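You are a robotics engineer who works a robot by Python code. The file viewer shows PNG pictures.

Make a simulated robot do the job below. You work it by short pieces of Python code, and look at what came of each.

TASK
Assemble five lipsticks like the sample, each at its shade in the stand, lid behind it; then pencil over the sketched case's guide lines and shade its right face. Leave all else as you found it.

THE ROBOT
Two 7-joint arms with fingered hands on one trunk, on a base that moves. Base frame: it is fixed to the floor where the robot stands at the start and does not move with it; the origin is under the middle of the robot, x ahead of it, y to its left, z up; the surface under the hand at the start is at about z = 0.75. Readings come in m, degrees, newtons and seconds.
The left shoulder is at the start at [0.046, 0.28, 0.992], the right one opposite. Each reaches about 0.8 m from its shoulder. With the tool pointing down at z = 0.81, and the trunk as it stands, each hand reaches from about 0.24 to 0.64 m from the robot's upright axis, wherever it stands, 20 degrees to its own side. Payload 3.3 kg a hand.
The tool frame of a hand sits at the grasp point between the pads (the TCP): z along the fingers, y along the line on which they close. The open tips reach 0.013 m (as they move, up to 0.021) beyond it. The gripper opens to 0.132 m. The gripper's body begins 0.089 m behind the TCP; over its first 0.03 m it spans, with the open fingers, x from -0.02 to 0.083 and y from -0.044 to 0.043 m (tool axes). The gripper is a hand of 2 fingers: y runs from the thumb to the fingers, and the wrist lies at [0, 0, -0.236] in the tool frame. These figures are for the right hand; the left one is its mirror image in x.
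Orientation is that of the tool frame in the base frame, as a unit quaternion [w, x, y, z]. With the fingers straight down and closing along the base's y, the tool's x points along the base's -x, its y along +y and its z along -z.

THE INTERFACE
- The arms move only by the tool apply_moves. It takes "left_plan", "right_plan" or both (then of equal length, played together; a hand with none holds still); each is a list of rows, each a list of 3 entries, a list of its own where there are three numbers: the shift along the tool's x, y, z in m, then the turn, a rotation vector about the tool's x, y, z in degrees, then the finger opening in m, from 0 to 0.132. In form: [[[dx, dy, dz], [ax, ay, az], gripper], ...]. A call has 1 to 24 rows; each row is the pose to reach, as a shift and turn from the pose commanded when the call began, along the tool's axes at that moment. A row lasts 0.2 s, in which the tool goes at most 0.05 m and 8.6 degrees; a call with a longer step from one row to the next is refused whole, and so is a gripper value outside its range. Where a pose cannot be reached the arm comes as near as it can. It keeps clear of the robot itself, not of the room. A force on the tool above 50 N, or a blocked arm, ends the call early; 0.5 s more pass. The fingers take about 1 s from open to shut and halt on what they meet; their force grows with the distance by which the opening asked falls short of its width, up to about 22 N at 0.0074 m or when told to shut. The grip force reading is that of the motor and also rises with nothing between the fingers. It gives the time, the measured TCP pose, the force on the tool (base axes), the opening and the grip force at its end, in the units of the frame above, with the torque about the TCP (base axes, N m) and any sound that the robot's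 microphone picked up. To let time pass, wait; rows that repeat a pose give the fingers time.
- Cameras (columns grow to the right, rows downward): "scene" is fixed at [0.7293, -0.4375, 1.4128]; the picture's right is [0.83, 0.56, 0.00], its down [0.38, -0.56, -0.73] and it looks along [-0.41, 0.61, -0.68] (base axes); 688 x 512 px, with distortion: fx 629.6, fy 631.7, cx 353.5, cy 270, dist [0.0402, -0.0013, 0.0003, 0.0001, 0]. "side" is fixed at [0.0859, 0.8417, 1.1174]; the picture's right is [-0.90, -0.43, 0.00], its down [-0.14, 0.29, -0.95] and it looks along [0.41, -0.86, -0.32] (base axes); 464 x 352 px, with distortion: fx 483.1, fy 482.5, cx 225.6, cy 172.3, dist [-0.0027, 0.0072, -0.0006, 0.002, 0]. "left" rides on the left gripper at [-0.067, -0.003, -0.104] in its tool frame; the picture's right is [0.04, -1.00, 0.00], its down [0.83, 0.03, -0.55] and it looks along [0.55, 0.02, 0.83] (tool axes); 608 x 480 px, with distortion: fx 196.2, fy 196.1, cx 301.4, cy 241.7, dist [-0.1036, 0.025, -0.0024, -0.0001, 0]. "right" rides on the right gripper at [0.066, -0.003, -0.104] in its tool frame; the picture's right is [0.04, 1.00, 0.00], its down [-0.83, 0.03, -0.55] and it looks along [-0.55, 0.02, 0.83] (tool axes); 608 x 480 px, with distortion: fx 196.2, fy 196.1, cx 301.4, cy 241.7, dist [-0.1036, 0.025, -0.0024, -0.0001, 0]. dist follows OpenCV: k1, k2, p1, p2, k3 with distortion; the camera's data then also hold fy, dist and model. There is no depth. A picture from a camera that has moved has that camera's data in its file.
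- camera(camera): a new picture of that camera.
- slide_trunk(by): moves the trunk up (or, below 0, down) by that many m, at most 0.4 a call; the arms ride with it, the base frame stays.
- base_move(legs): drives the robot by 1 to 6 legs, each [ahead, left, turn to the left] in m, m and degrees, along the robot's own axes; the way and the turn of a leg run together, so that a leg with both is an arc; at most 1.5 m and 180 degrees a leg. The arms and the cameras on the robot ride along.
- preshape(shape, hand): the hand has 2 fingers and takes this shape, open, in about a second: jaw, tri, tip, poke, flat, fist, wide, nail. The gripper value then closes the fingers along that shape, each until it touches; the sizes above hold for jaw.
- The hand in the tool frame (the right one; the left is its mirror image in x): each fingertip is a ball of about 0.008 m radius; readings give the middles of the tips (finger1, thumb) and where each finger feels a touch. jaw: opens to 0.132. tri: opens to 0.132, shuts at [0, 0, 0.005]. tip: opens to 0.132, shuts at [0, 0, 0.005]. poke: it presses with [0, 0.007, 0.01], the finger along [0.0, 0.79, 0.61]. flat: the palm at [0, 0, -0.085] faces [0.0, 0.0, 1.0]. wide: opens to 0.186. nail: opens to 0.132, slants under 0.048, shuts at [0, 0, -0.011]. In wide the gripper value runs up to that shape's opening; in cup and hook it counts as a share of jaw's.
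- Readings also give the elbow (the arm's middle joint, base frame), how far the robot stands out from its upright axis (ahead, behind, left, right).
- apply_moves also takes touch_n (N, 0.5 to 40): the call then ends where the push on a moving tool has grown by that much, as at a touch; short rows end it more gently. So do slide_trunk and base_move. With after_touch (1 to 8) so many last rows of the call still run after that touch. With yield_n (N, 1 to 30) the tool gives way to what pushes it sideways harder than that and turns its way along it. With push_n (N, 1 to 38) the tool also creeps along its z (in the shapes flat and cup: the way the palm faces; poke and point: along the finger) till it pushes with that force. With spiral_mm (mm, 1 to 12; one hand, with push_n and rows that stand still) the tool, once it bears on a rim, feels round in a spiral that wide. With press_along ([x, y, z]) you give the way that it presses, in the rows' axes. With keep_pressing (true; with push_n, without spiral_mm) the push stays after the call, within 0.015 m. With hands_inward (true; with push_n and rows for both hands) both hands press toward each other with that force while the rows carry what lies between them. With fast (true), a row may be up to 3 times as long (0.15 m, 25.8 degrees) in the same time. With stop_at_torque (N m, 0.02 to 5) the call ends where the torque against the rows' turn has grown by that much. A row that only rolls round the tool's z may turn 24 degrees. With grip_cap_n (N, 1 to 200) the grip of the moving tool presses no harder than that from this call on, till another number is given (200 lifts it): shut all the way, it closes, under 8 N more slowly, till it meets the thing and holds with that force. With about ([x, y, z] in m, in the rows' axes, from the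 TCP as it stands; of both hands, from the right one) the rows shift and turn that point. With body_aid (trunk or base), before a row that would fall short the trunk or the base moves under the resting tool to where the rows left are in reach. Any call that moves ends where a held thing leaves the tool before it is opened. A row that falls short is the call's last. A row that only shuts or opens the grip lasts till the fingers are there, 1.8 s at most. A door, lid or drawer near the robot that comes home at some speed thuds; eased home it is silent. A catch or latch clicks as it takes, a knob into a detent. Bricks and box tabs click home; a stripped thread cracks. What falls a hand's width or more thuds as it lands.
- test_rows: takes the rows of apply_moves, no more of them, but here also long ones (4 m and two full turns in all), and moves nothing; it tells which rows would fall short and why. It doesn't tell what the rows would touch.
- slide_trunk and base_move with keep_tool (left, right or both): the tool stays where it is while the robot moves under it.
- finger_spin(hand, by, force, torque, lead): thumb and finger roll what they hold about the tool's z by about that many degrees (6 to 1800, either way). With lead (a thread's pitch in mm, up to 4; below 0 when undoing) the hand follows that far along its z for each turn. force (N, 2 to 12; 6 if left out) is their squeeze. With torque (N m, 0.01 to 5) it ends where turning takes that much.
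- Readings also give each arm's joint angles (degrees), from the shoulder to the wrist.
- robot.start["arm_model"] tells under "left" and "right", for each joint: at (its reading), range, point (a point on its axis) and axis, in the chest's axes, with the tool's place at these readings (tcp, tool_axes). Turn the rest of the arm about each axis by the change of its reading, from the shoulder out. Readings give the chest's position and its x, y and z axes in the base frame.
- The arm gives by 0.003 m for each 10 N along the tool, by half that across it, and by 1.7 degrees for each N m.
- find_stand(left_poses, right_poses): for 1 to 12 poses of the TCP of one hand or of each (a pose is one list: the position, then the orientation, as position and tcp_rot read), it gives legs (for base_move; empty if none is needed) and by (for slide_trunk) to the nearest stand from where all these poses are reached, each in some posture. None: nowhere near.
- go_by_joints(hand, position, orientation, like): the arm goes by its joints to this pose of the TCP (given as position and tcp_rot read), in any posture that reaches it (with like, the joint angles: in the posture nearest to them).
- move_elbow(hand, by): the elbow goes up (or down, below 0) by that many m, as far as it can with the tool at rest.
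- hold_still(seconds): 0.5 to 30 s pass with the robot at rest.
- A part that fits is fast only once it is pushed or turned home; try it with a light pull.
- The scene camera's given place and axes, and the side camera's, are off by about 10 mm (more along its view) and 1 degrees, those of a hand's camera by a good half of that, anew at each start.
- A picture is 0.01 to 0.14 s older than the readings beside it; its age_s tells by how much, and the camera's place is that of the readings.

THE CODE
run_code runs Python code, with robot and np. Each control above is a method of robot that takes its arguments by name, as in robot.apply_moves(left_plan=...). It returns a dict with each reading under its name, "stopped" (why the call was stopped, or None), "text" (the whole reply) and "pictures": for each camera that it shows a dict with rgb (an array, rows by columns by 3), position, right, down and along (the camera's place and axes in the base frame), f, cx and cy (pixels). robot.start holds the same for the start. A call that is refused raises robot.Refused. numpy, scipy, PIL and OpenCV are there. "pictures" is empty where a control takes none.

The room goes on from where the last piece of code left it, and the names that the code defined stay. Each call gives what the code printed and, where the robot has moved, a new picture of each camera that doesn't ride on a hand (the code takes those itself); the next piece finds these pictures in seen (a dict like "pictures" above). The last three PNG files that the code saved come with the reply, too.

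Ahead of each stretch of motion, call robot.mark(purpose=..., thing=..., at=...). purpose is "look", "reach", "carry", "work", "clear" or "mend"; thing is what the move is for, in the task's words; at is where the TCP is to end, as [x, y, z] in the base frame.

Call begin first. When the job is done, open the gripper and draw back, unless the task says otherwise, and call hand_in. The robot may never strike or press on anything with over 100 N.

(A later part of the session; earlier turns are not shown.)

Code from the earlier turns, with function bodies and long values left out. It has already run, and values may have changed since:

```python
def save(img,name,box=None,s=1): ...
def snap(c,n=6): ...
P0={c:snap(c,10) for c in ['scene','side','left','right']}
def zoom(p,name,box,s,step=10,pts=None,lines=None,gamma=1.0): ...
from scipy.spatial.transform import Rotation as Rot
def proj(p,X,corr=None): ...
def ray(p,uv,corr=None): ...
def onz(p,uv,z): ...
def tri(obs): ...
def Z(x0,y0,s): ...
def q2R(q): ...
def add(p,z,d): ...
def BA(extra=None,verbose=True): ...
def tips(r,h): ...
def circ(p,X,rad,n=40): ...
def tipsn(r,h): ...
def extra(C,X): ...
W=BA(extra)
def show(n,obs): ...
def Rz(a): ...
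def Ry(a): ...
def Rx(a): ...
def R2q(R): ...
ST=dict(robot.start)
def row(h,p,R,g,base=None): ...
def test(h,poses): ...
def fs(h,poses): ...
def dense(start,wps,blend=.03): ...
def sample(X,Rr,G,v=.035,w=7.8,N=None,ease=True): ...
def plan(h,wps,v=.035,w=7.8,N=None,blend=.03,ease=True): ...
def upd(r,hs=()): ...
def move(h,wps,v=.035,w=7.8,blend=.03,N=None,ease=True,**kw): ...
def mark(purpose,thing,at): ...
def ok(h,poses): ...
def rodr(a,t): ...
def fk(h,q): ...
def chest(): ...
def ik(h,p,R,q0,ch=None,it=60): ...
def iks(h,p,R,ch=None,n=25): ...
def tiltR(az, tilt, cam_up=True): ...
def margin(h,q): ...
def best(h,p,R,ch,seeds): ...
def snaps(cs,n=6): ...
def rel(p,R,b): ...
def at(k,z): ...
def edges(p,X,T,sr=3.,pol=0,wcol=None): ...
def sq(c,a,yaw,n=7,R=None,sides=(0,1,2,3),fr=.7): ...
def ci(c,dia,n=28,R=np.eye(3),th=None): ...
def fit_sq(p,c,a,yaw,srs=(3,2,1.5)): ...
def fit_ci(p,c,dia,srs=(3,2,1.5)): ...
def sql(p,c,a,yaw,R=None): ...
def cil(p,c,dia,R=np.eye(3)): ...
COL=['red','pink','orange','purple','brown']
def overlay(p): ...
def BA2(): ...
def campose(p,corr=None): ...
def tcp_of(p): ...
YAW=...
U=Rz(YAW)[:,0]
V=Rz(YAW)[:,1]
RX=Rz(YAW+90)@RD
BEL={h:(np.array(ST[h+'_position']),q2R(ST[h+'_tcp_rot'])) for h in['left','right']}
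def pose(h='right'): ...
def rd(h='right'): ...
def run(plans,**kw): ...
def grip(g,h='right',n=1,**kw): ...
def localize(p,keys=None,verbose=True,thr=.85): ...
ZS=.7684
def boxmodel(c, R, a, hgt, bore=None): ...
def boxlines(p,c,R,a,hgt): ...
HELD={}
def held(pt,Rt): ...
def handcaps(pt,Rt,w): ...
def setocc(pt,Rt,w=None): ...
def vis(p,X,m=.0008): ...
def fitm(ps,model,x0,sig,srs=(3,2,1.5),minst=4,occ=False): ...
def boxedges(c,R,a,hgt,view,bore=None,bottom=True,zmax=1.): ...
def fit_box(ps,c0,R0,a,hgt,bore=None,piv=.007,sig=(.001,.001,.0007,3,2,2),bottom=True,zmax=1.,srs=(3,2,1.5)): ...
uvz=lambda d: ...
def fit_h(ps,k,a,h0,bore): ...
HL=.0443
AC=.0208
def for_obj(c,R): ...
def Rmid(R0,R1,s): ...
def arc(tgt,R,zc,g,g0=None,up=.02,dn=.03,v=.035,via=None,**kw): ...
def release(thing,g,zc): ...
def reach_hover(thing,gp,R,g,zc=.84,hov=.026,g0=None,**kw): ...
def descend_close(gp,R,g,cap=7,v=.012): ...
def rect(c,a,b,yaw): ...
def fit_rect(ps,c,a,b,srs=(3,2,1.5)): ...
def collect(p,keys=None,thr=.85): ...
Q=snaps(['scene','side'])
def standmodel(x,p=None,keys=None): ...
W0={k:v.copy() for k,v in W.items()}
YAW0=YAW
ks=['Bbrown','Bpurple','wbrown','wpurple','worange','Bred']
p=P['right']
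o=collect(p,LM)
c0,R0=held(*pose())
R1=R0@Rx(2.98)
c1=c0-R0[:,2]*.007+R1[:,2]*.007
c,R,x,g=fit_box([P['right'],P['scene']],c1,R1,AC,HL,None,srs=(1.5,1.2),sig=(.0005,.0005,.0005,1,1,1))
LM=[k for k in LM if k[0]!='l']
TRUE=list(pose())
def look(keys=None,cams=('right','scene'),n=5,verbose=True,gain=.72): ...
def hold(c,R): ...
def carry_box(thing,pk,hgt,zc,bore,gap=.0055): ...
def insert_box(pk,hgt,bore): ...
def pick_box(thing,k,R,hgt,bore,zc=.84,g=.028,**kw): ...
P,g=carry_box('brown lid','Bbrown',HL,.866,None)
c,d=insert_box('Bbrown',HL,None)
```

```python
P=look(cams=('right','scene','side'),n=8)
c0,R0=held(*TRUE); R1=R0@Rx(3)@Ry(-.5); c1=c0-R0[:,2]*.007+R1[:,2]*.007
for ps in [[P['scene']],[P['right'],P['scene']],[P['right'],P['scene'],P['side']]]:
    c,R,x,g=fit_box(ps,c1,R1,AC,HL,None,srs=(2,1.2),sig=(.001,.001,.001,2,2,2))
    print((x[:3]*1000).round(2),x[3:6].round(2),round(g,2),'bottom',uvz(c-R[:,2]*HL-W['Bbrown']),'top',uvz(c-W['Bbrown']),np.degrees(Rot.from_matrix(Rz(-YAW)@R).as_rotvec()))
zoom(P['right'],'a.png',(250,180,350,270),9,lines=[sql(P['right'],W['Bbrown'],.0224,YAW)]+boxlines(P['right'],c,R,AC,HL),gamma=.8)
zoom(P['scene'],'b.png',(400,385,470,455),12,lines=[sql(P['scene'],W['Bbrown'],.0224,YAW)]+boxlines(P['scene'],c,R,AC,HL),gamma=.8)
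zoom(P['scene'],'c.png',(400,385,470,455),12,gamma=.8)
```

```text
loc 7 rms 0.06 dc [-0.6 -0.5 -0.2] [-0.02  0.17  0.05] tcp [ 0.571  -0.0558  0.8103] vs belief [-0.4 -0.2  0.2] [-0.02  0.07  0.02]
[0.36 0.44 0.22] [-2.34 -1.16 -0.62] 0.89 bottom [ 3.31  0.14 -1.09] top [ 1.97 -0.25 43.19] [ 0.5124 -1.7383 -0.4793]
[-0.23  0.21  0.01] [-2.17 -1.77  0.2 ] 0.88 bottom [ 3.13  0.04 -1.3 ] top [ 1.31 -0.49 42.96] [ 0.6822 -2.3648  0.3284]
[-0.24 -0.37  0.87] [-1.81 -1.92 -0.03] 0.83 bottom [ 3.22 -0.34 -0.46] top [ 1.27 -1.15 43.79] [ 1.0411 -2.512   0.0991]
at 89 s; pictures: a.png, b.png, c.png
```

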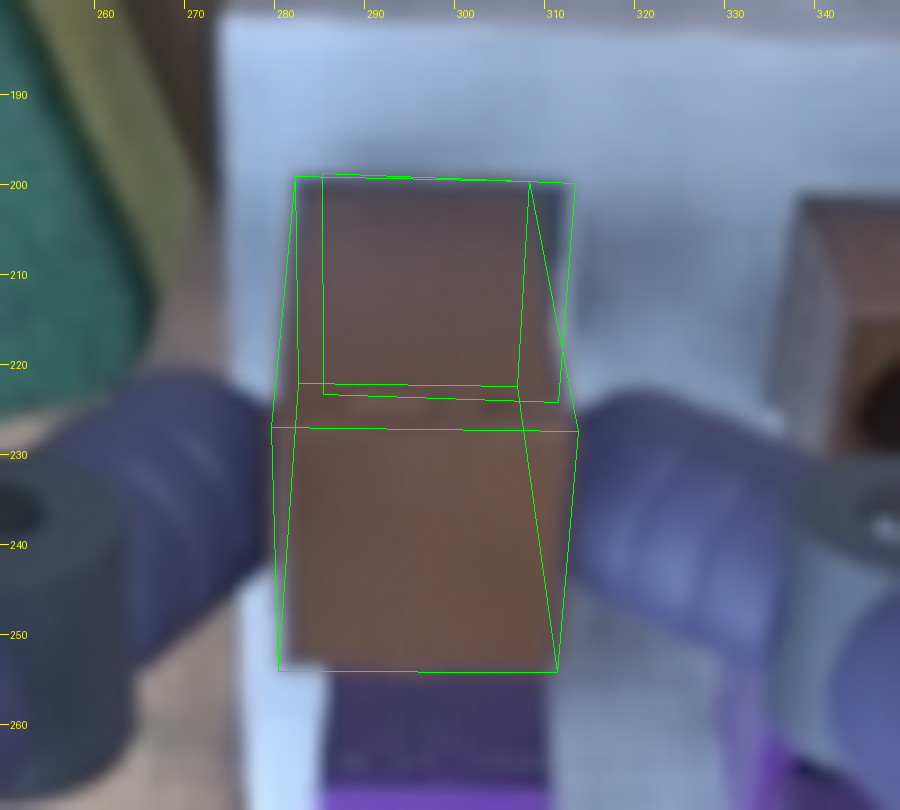

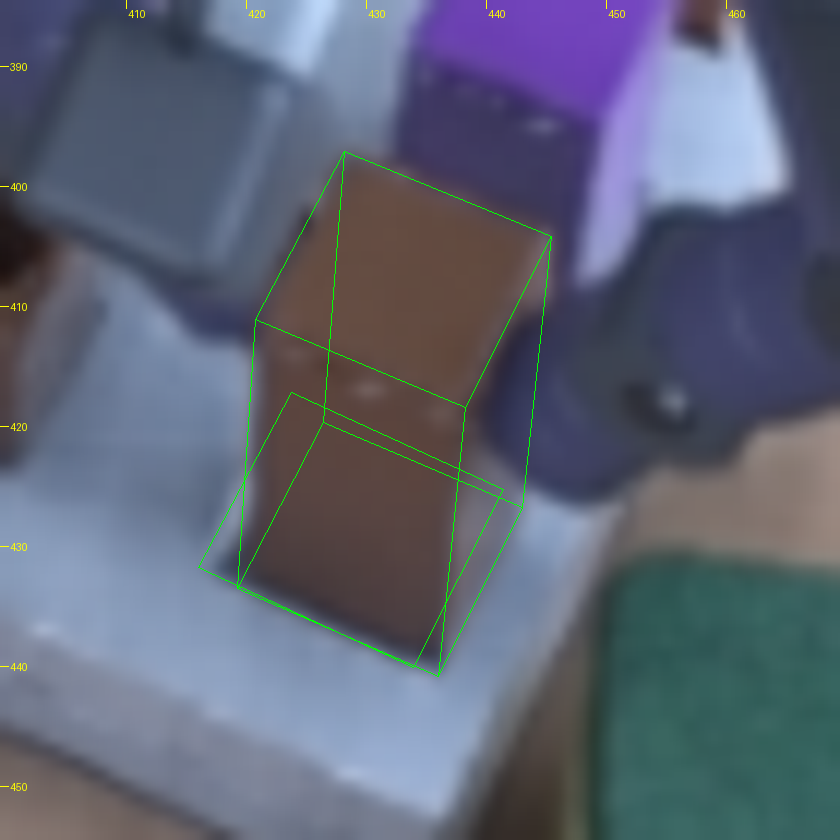

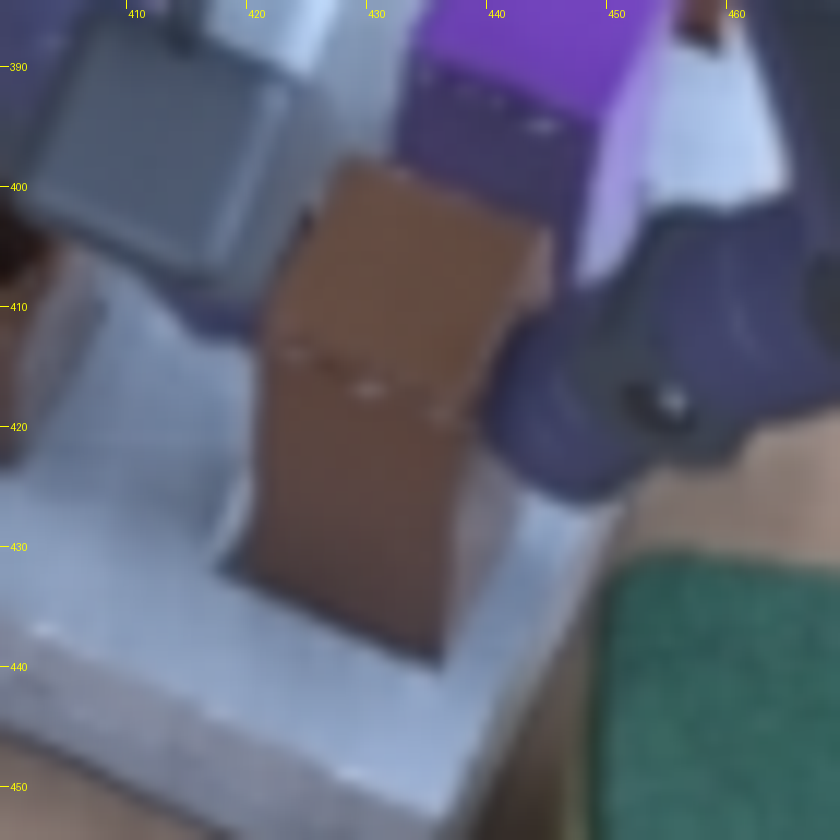

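```python
c,R,x,g=fit_box([P['right'],P['scene']],c1,R1,AC,HL,None,srs=(2,1.2),sig=(.001,.001,.001,2,2,2)); c[2]+=.0006
hold(c,R)
p0,R0=pose(); t=p0-U*.0025+[0,0,.003]
mark('mend','brown lid',t-[0,0,.013])
run({'right':[(p0+[0,0,.002]-U*.0007,R0,0),(t,R0,0)]})
P=look(cams=('right','scene','side'),n=8)
c,R,x,g=fit_box([P['right'],P['scene']],*held(*TRUE),AC,HL,None,srs=(1.5,1.2),sig=(.0007,.0007,.0005,1,1.5,1))
print((x[:3]*1000).round(2),x[3:6].round(2),round(g,2),'bottom',uvz(c-R[:,2]*HL-W['Bbrown']),'top',uvz(c-W['Bbrown']),np.degrees(Rot.from_matrix(Rz(-YAW)@R).as_rotvec()))
zoom(P['right'],'a.png',(250,180,350,270),9,lines=[sql(P['right'],W['Bbrown'],.0224,YAW)]+boxlines(P['right'],c,R,AC,HL),gamma=.8)
zoom(P['scene'],'c.png',(400,385,470,455),12,gamma=.8)
```

```text
[right] t=90.2 p=[ 0.5674 -0.0559  0.8124] err=[-1.2  0.1 -0.8] er=[ 0.1 -0.2 -0.1] F=[-0.5, 0.3, -0.1] w=0.0181 gf=7.2 j=[80, 59, -106, 51, -65, 13, -78] stop=None
loc 8 rms 0.1 dc [-1.2 -0.5  0.7] [-0.    0.07  0.03] tcp [ 0.5673 -0.0561  0.8132] vs belief [-1.3 -0.1  0. ] [ 0.04 -0.1  -0.05]
[-0.04 -0.23 -0.01] [ 0.07 -0.36  0.14] 0.9 bottom [-0.22 -0.05  2.25] top [-2.42 -0.65 46.49] [ 0.7758 -2.8477  0.4084]
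at 90 s; pictures: scene, side, a.png, c.png
```

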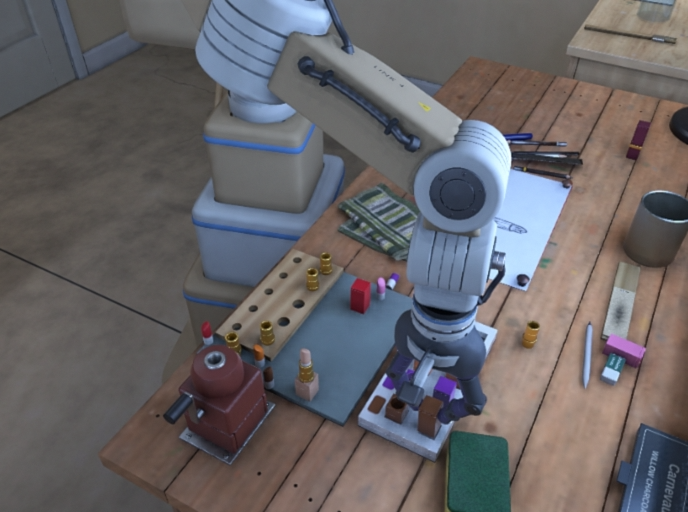

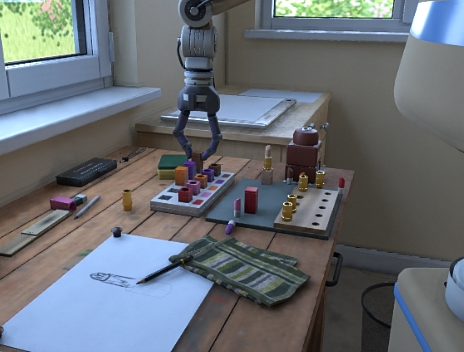

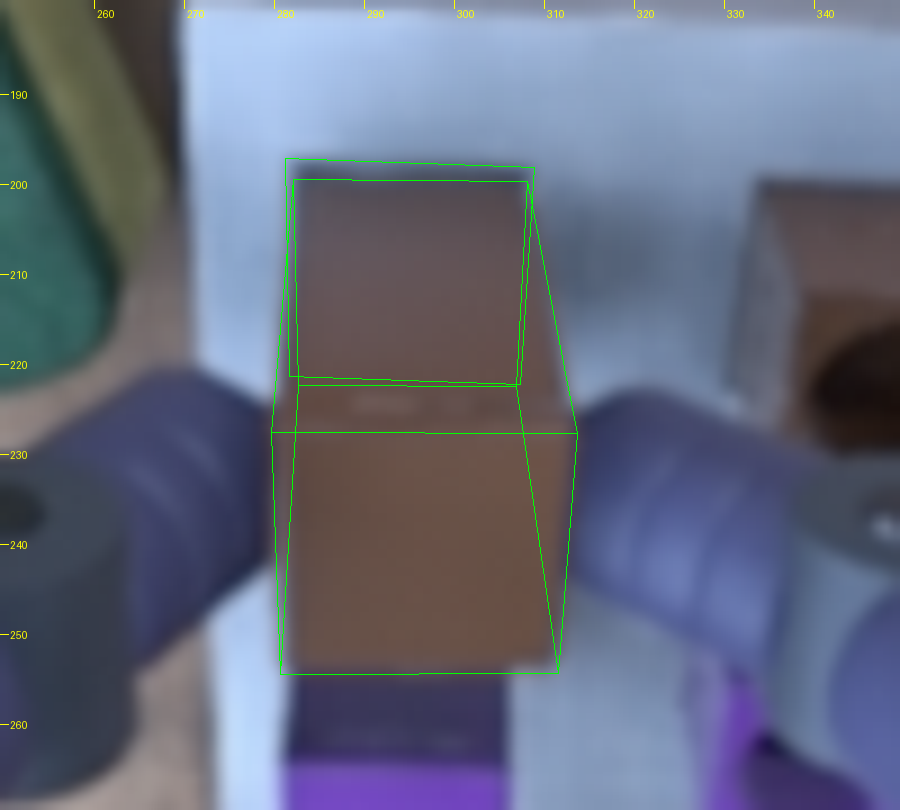

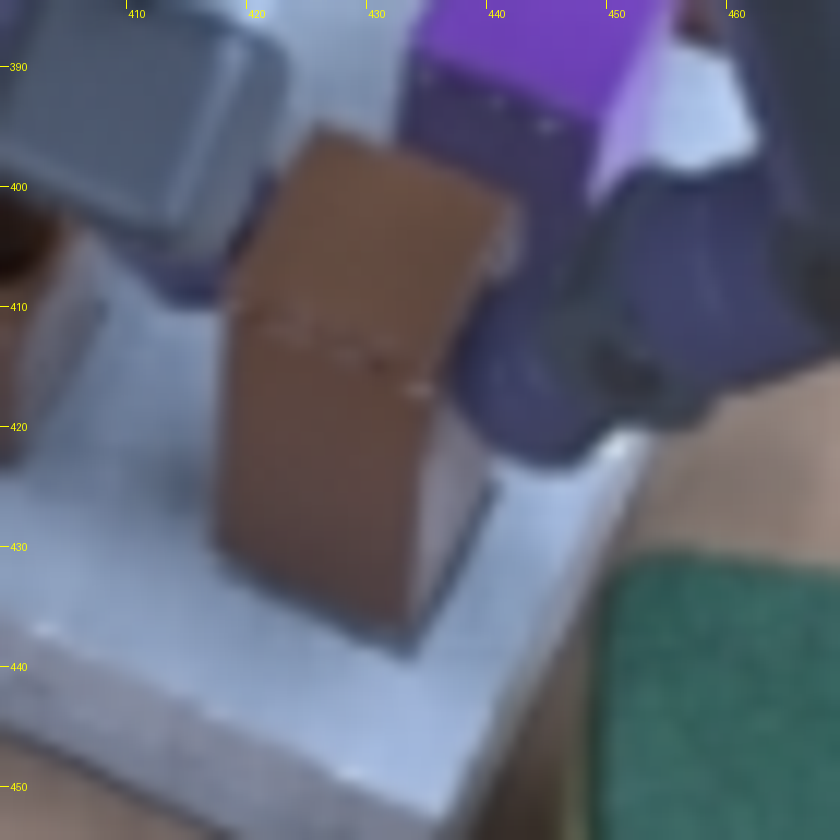

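```python
hold(c,R); BEL['right']=(TRUE[0].copy(),TRUE[1].copy())
def insert_from_here(pk,hgt,bore):
    p0,R0=pose(); a2=for_obj(W[pk]+[0,0,hgt-.0135],Rz(YAW)); p1=p0-[0,0,.005]
    pl=[(p0-[0,0,.0025],R0,0),(p1,R0,0)]+[(p1+(a2[0]-p1)*s,Rmid(R0,a2[1],min(1,s*1.3)),0) for s in np.linspace(0,1,5)[1:]]
    r=run({'right':pl},touch_n=3)
    P=look(); c,R,x,g=fit_box([P['right'],P['scene']],*held(*TRUE),AC,hgt,bore,bottom=False,zmax=.6,srs=(2,1.2))
    d=uvz(c-R[:,2]*hgt-W[pk]); print('seated?',d,x[3:6].round(1),round(g,2))
    zoom(P['right'],'b.png',(230,170,370,280),6,lines=boxlines(P['right'],c,R,AC,hgt),gamma=.8)
    return c,d
mark('carry','brown lid',pose()[0]-[0,0,.012])
c,d=insert_from_here('Bbrown',HL,None)
assert d[2]<-7
release('brown lid',.027,.84)
pick_box('red lid','lred',Rz(2.5)@RX,HL,None,zc=.838)
HG=dict(HELD)
P,g=carry_box('red lid','Bred',HL,.862,None,gap=.0065)
```

```text
[right] t=91.5 p=[ 0.5676 -0.0559  0.8095] err=[-2.  -0.6 11.9] er=[ 0.9 -2.4  0.5] F=[0.9, -0.3, 0.2] w=0.0181 gf=7.1 j=[79, 58, -107, 50, -65, 14, -78] stop=stopped in row 4 (right hand): the force on the tool changed by as much as was asked; the commanded pose now lies on the row's line, as far along as the tool got
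loc 9 rms 0.08 dc [-0.1 -0.2  0.1] [0.01 0.1  0.05] tcp [ 0.5672 -0.0556  0.8094] vs belief [-0.4  0.3 -0.1] [-0.02  0.15 -0.03]
seated? [ 0.22  1.55 -1.5 ] [ 1.5 -1.6 -0.3] 0.94
Traceback (most recent call last):
  File "code44", line 13, in <module>
    assert d[2]<-7
           ^^^^^^^
AssertionError
at 91 s; pictures: scene, side, b.png
```

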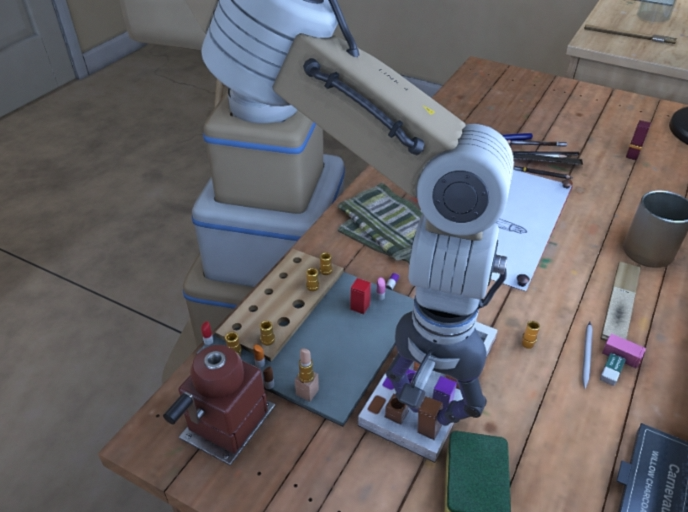

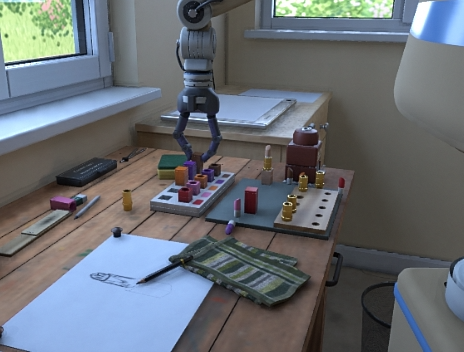

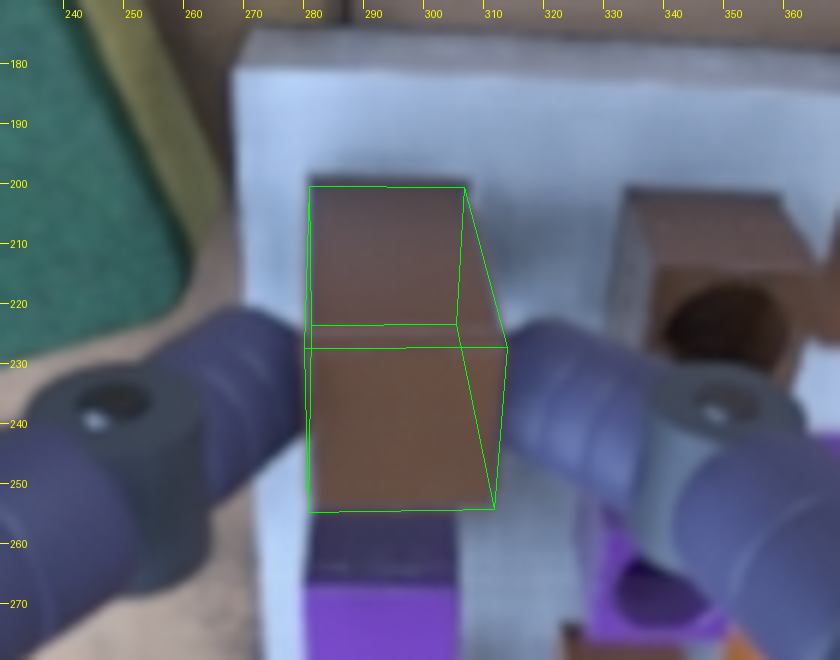

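```python
P=look(cams=('right','scene','side'),n=10)
p=P['right']
for v in range(195,208): print(v,p['f32'][v,288:300].mean(0).round(0),uvz(onz(p,(294,v),ZS)-W['Bbrown']))
for u in list(range(277,286))+list(range(303,313)): print(u,p['f32'][202:205,u].mean(0).round(0),uvz(onz(p,(u,203),ZS)-W['Bbrown']))
zoom(P['right'],'a.png',(265,185,325,235),16,gamma=.7)
zoom(P['scene'],'c.png',(405,410,450,450),20,gamma=.7,lines=[sql(P['scene'],W['Bbrown'],.0223,YAW)])
zoom(P['side'],'b.png',(175,145,220,185),20,gamma=.7,lines=[sql(P['side'],W['Bbrown'],.0223,YAW)])
```

```text
loc 9 rms 0.08 dc [-0.1 -0.2  0.1] [0.01 0.1  0.05] tcp [ 0.5672 -0.0556  0.8094] vs belief [-0.1  0.1 -0. ] [-0.01  0.04 -0.01]
195 [110. 134. 172.] [  0.37 -14.45   0.04]
196 [104. 127. 164.] [  0.35 -13.63   0.04]
197 [101. 122. 156.] [  0.33 -12.8    0.04]
198 [ 92. 108. 137.] [  0.31 -11.96   0.04]
199 [71. 79. 99.] [  0.29 -11.12   0.04]
200 [54. 54. 67.] [  0.28 -10.27   0.04]
201 [55. 50. 57.] [ 0.26 -9.42  0.04]
202 [60. 52. 58.] [ 0.24 -8.57  0.04]
203 [62. 53. 58.] [ 0.22 -7.71  0.04]
204 [64. 55. 60.] [ 0.2  -6.84  0.04]
205 [66. 56. 61.] [ 0.19 -5.97  0.04]
206 [68. 57. 62.] [ 0.17 -5.1   0.04]
207 [71. 59. 63.] [ 0.15 -4.22  0.04]
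277 [131. 161. 206.] [13.8  -7.23  0.04]
278 [134. 163. 208.] [13.   -7.25  0.04]
279 [135. 162. 203.] [12.2  -7.28  0.04]
280 [124. 144. 179.] [11.4  -7.31  0.04]
281 [ 88.  99. 124.] [10.6  -7.33  0.04]
282 [61. 63. 78.] [ 9.8  -7.36  0.04]
283 [61. 57. 67.] [ 9.   -7.39  0.04]
284 [63. 57. 64.] [ 8.2  -7.42  0.04]
285 [63. 56. 63.] [ 7.41 -7.45  0.04]
303 [61. 51. 56.] [-6.96 -7.98  0.04]
304 [60. 51. 55.] [-7.76 -8.01  0.04]
305 [59. 51. 56.] [-8.55 -8.05  0.04]
306 [58. 52. 59.] [-9.35 -8.08  0.04]
307 [65. 64. 77.] [-10.15  -8.11   0.04]
308 [ 84.  91. 110.] [-10.95  -8.14   0.04]
309 [ 93. 106. 130.] [-11.75  -8.17   0.04]
310 [ 83.  99. 126.] [-12.55  -8.2    0.04]
311 [ 77.  93. 121.] [-13.35  -8.24   0.04]
312 [ 77.  94. 122.] [-14.15  -8.27   0.04]
at 91 s; pictures: a.png, c.png, b.png
```

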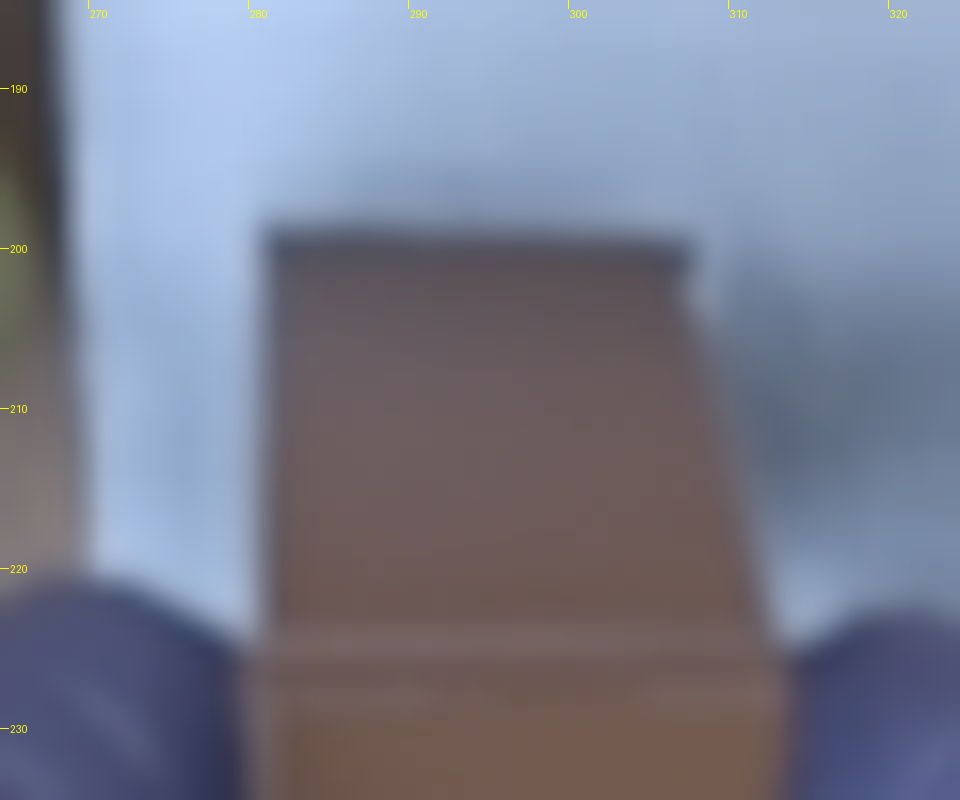

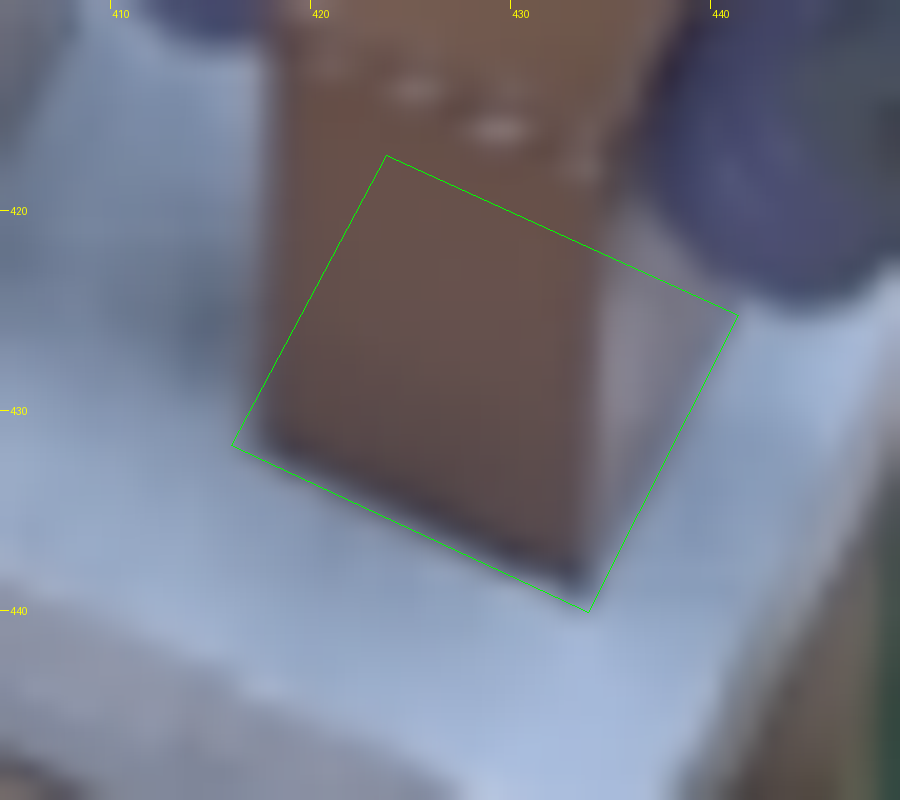

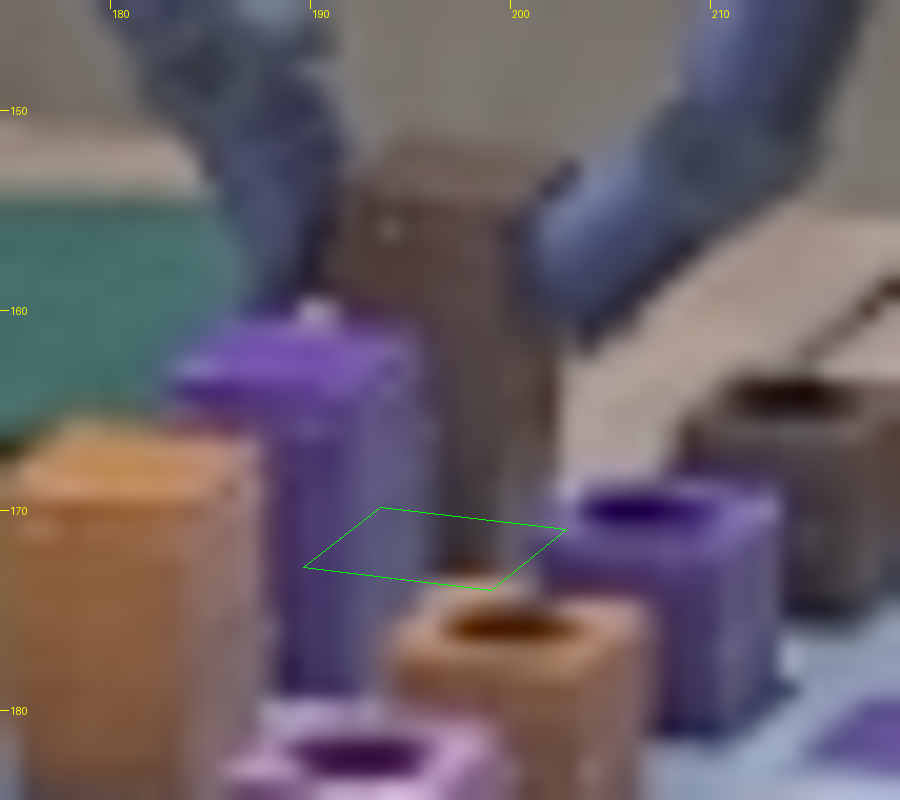

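```python
c,R,x,g=fit_box([P['right'],P['scene']],*held(*TRUE),AC,HL,None,bottom=False,zmax=.9,srs=(2,1.2))
print(np.degrees(Rot.from_matrix(Rz(-YAW)@R).as_rotvec()),uvz(c-R[:,2]*HL-W['Bbrown']))
R=Rz(YAW)@Rx(1.8)@Ry(-4.0); c=W['Bbrown']+.0006*U+.001*V+[0,0,-.0008]+R[:,2]*HL
hold(c,R); BEL['right']=(TRUE[0].copy(),TRUE[1].copy())
def ob(du,dv,dz,s):
    Rr=Rmid(R,Rz(YAW),s); q=for_obj(W['Bbrown']+du*U+dv*V+[0,0,dz]+Rr[:,2]*HL,Rr); return (q[0],q[1],0)
pl=[ob(-.0006,-.0004,-.0003,0),ob(-.0008,-.0006,-.002,.2),ob(-.0006,-.0005,-.0045,.45),ob(-.0003,-.0002,-.007,.7),ob(0,0,-.010,.9),ob(0,0,-.013,.9)]
mark('mend','brown lid',pl[-2][0])
r=run({'right':pl},touch_n=4)
P=look(); c,R,x,g=fit_box([P['right'],P['scene']],*held(*TRUE),AC,HL,None,bottom=False,zmax=.6,srs=(2,1.2))
d=uvz(c-R[:,2]*HL-W['Bbrown']); print('seated?',d,x[3:6].round(1),round(g,2))
zoom(P['right'],'b.png',(230,170,370,280),6,lines=boxlines(P['right'],c,R,AC,HL),gamma=.8)
```

```text
[ 1.3783 -3.9943  0.2177] [ 0.27  1.   -1.39]
[right] t=93.4 p=[ 0.5727 -0.0559  0.8017] err=[ 3.5 -0.7  4.3] er=[-0.2  0.8  0.1] F=[-1.1, 0.1, 0.2] w=0.0179 gf=6.9 j=[78, 45, -117, 28, -67, 27, -83] stop=stopped in row 6 (right hand): the force on the tool changed by as much as was asked; the commanded pose now lies on the row's line, as far along as the tool got
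loc 6 rms 0.09 dc [ 0.2 -0.1  0.6] [0.02 0.19 0.14] tcp [ 0.5705 -0.055   0.8007] vs belief [-2.2  0.9 -1. ] [-0.    0.07 -0.12]
seated? [-0.4   0.93 -9.65] [1.9 1.1 0.7] 0.89
at 93 s; pictures: scene, side, b.png
```

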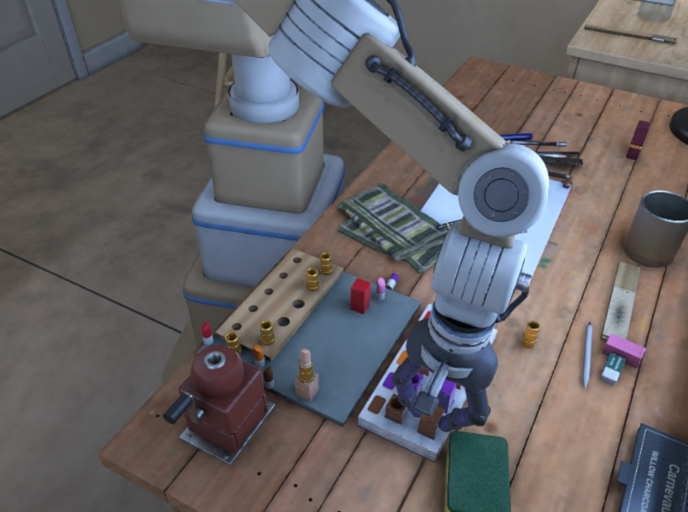

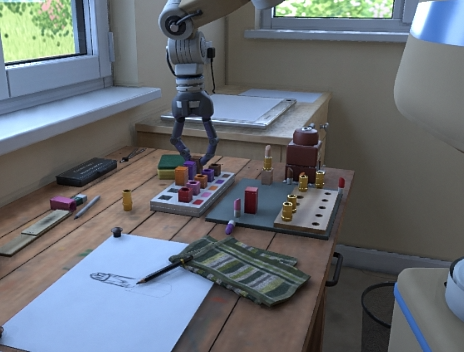

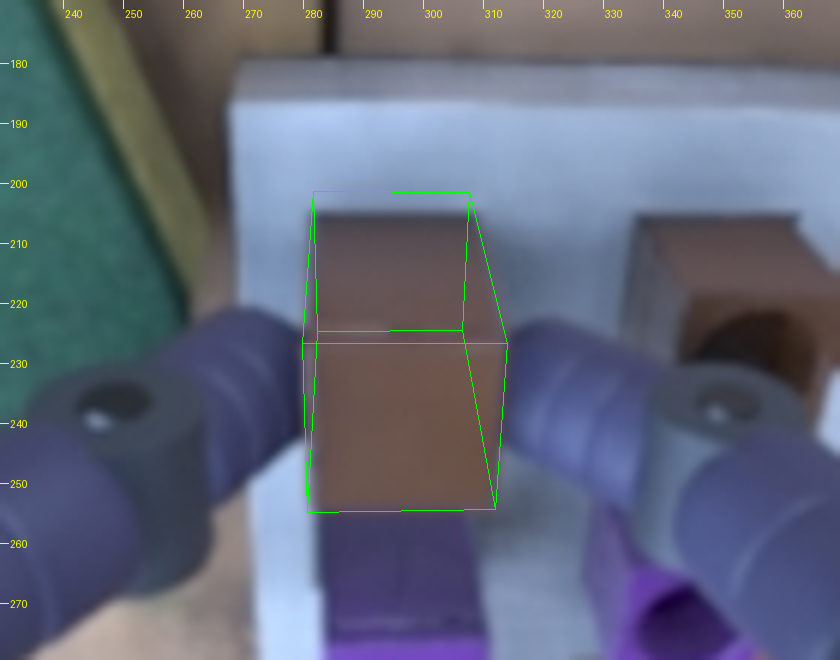

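```python
def carry_box(thing,pk,hgt,zc,bore,gap=.0065):
    hp,hR=for_obj(W[pk]+[0,0,hgt+gap],Rz(YAW))
    mark('carry',thing,hp-[0,0,gap+.01]); arc(hp,hR,zc,0.,up=.025,dn=.03)
    if pk in LM: LM.remove(pk)
    P=look(); c,R,x,g=fit_box([P['right'],P['scene']],*held(*TRUE),AC,hgt,bore,srs=(1.2,1.2),sig=(.0003,.0002,.0001,.15,.6,.5))
    print('in hand',(x[:3]*1000).round(2),x[3:6].round(2),round(g,2),'bottom-pocket',uvz(c-R[:,2]*hgt-W[pk])); hold(c,R)
    zoom(P['right'],'a.png',(230,170,370,280),6,lines=[sql(P['right'],W[pk],.0224,YAW)]+boxlines(P['right'],c,R,AC,hgt),gamma=.8)
    return P,g
release('brown lid',.027,.84)
pick_box('red lid','lred',Rz(2.5)@RX,HL,None,zc=.838)
P,g=carry_box('red lid','Bred',HL,.862,None)
```

```text
[right] t=95.2 p=[ 0.5698 -0.055   0.8003] err=[-1.3  0.2 -0.7] er=[ 0.1 -0.1 -0.1] F=[-0.9, 0.0, 0.1] w=0.027 gf=0.1 j=[78, 47, -115, 30, -68, 25, -83] stop=None
pre [ 0.  -0.4 -0. ] 0.2 0.96
[right] t=98.2 p=[0.3895 0.0696 0.8264] err=[-0.7  1.5  0.4] er=[-0.1 -0.1 -0.2] F=[-0.3, 0.5, -0.2] w=0.0278 gf=0.1 j=[79, 70, -103, 122, -70, -17, -26] stop=None
loc 13 rms 0.13 dc [-0.2 -0.3  0. ] [-0.04  0.04  0.02] tcp [0.3891 0.0681 0.8253] vs belief [-1.  -0.  -0.8] [-0.1  -0.12 -0.23]
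hover [-0.6 -0.4 -0. ] 1.0 0.94
[right] t=100.4 p=[0.3911 0.0686 0.801 ] err=[1.4 1.  1. ] er=[-0.1 -0.2 -0.2] F=[0.2, -0.2, -0.3] w=0.0188 gf=7.2 j=[74, 69, -104, 118, -66, -19, -30] stop=None
[[-0.0003, 0.0098, 0.0046], [-0.0002, -0.011, 0.0036]]
loc 11 rms 0.15 dc [-0.1  0.5  0.3] [ 0.04  0.16 -0.05] tcp [0.3888 0.0681 0.8003] vs belief [-0.9  0.5  0.2] [-0.12 -0.09 -0.22]
grasped [0.58 0.34 0.07] [ 0.7   0.55 -0.28] 0.96
[right] t=103.4 p=[0.5514 0.1068 0.8183] err=[0.1 1.6 0.7] er=[0.1 0.1 0.1] F=[0.5, -0.5, 0.0] w=0.0189 gf=7.3 j=[85, 48, -107, 73, -68, 1, -46] stop=None
loc 5 rms 0.13 dc [-0.5  1.  -0. ] [-0.04  0.02  0.07] tcp [0.5506 0.1068 0.8191] vs belief [-0.7  1.6  1.4] [ 0.36  0.06 -0.02]
in hand [-0.08 -0.    0.01] [-0.06 -0.34  0.23] 0.98 bottom-pocket [-0.38  1.89  7.95]
at 103 s; pictures: scene, side, c.png, a.png
```

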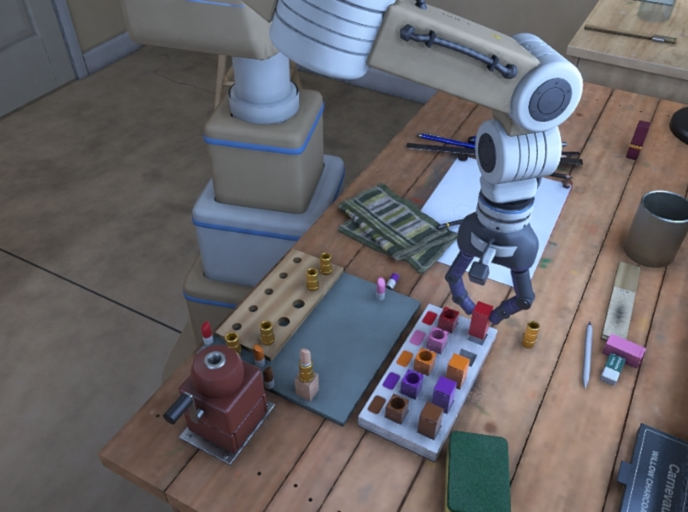

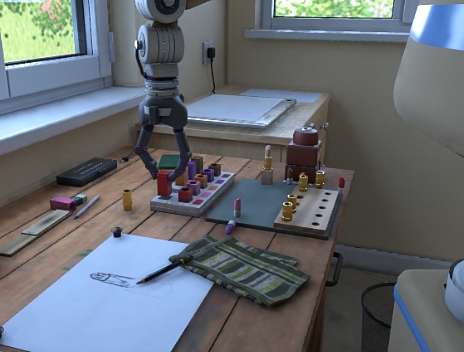

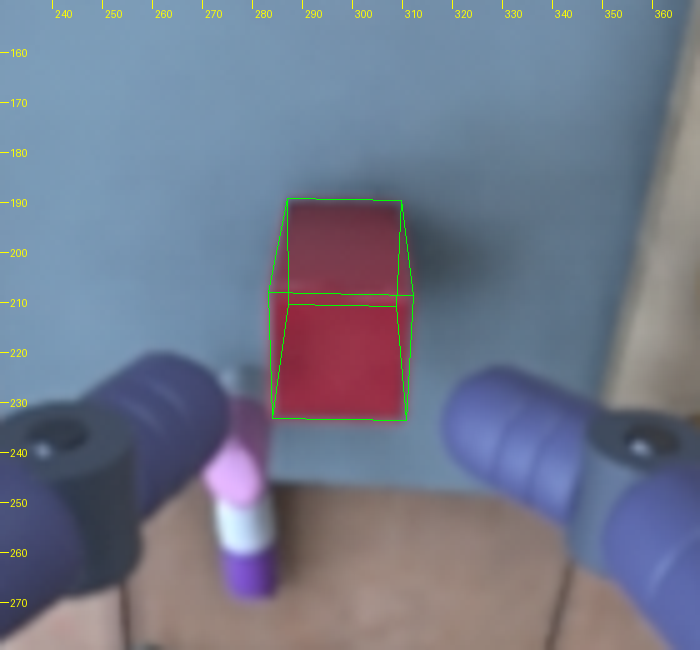

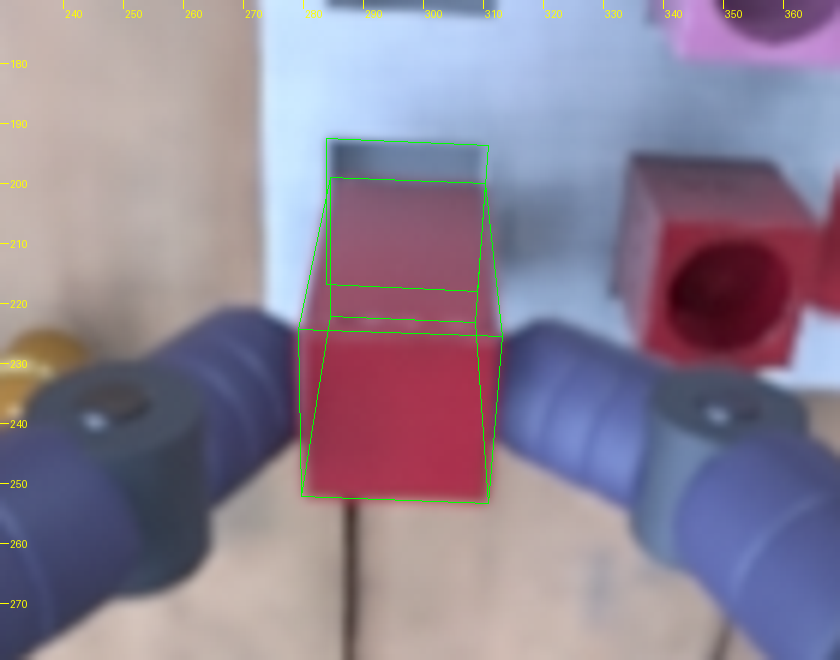

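```python
def foot(hgt,T=None):
    c,R=held(*(T or TRUE)); return c-R[:,2]*hgt
def shift_to(hgt,target,**kw):
    p0,R0=pose(); d=target-foot(hgt,(p0,R0)); return p0+d,R0
def insert_box(pk,hgt,bore):
    d=uvz(foot(hgt)-W[pk])
    if np.abs(d[:2]).max()>.8:
        p,R=shift_to(hgt,W[pk]+[0,0,.003]); run({'right':[(p,R,0)]})
        P=look(); d=uvz(foot(hgt)-W[pk]); print('above rim',d)
    p,R=shift_to(hgt,W[pk]+[0,0,.0015])
    pl=[(p-[0,0,s],R,0) for s in np.linspace(0,.015,6)]
    r=run({'right':pl},touch_n=3)
    P=look(); d=uvz(foot(hgt)-W[pk]); print('seated?',d)
    zoom(P['right'],'b.png',(230,170,370,280),6,lines=boxlines(P['right'],*held(*TRUE),AC,hgt),gamma=.8)
    return P,d
P,d=insert_box('Bred',HL,None)
Q=snaps(['scene','side'],10)
zoom(Q['scene'],'a.png',(580,300,670,400),11,gamma=.8)
zoom(Q['side'],'c.png',(40,180,110,225),18,gamma=.7)
```

```text
[right] t=103.9 p=[0.5515 0.1058 0.8138] err=[ 0.3  0.8 -0.3] er=[-0.1  0.1  0.1] F=[0.5, 0.2, 0.2] w=0.0189 gf=7.8 j=[84, 47, -107, 72, -67, 1, -47] stop=None
loc 5 rms 0.11 dc [ 0.3  0.2 -0.6] [0.04 0.03 0.05] tcp [0.5506 0.1051 0.8137] vs belief [-0.5  0.  -0.4] [ 0.04  0.12 -0.07]
above rim [-0.62  0.14  2.59]
[right] t=105.1 p=[0.5524 0.1059 0.8099] err=[ 1.2  0.9 12.3] er=[-0.2 -0.   0.1] F=[-0.1, 0.4, 0.3] w=0.019 gf=7.0 j=[84, 47, -107, 72, -67, 1, -47] stop=stopped in row 4 (right hand): the force on the tool changed by as much as was asked; the commanded pose now lies on the row's line, as far along as the tool got
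loc 5 rms 0.11 dc [0.1 1.1 0. ] [-0.01  0.04  0.11] tcp [0.5511 0.1048 0.8104] vs belief [-1.3 -1.1  0.5] [ 0.23  0.   -0.15]
seated? [-0.17 -0.15 -0.73]
at 105 s; pictures: scene, side, b.png, a.png, c.png
```

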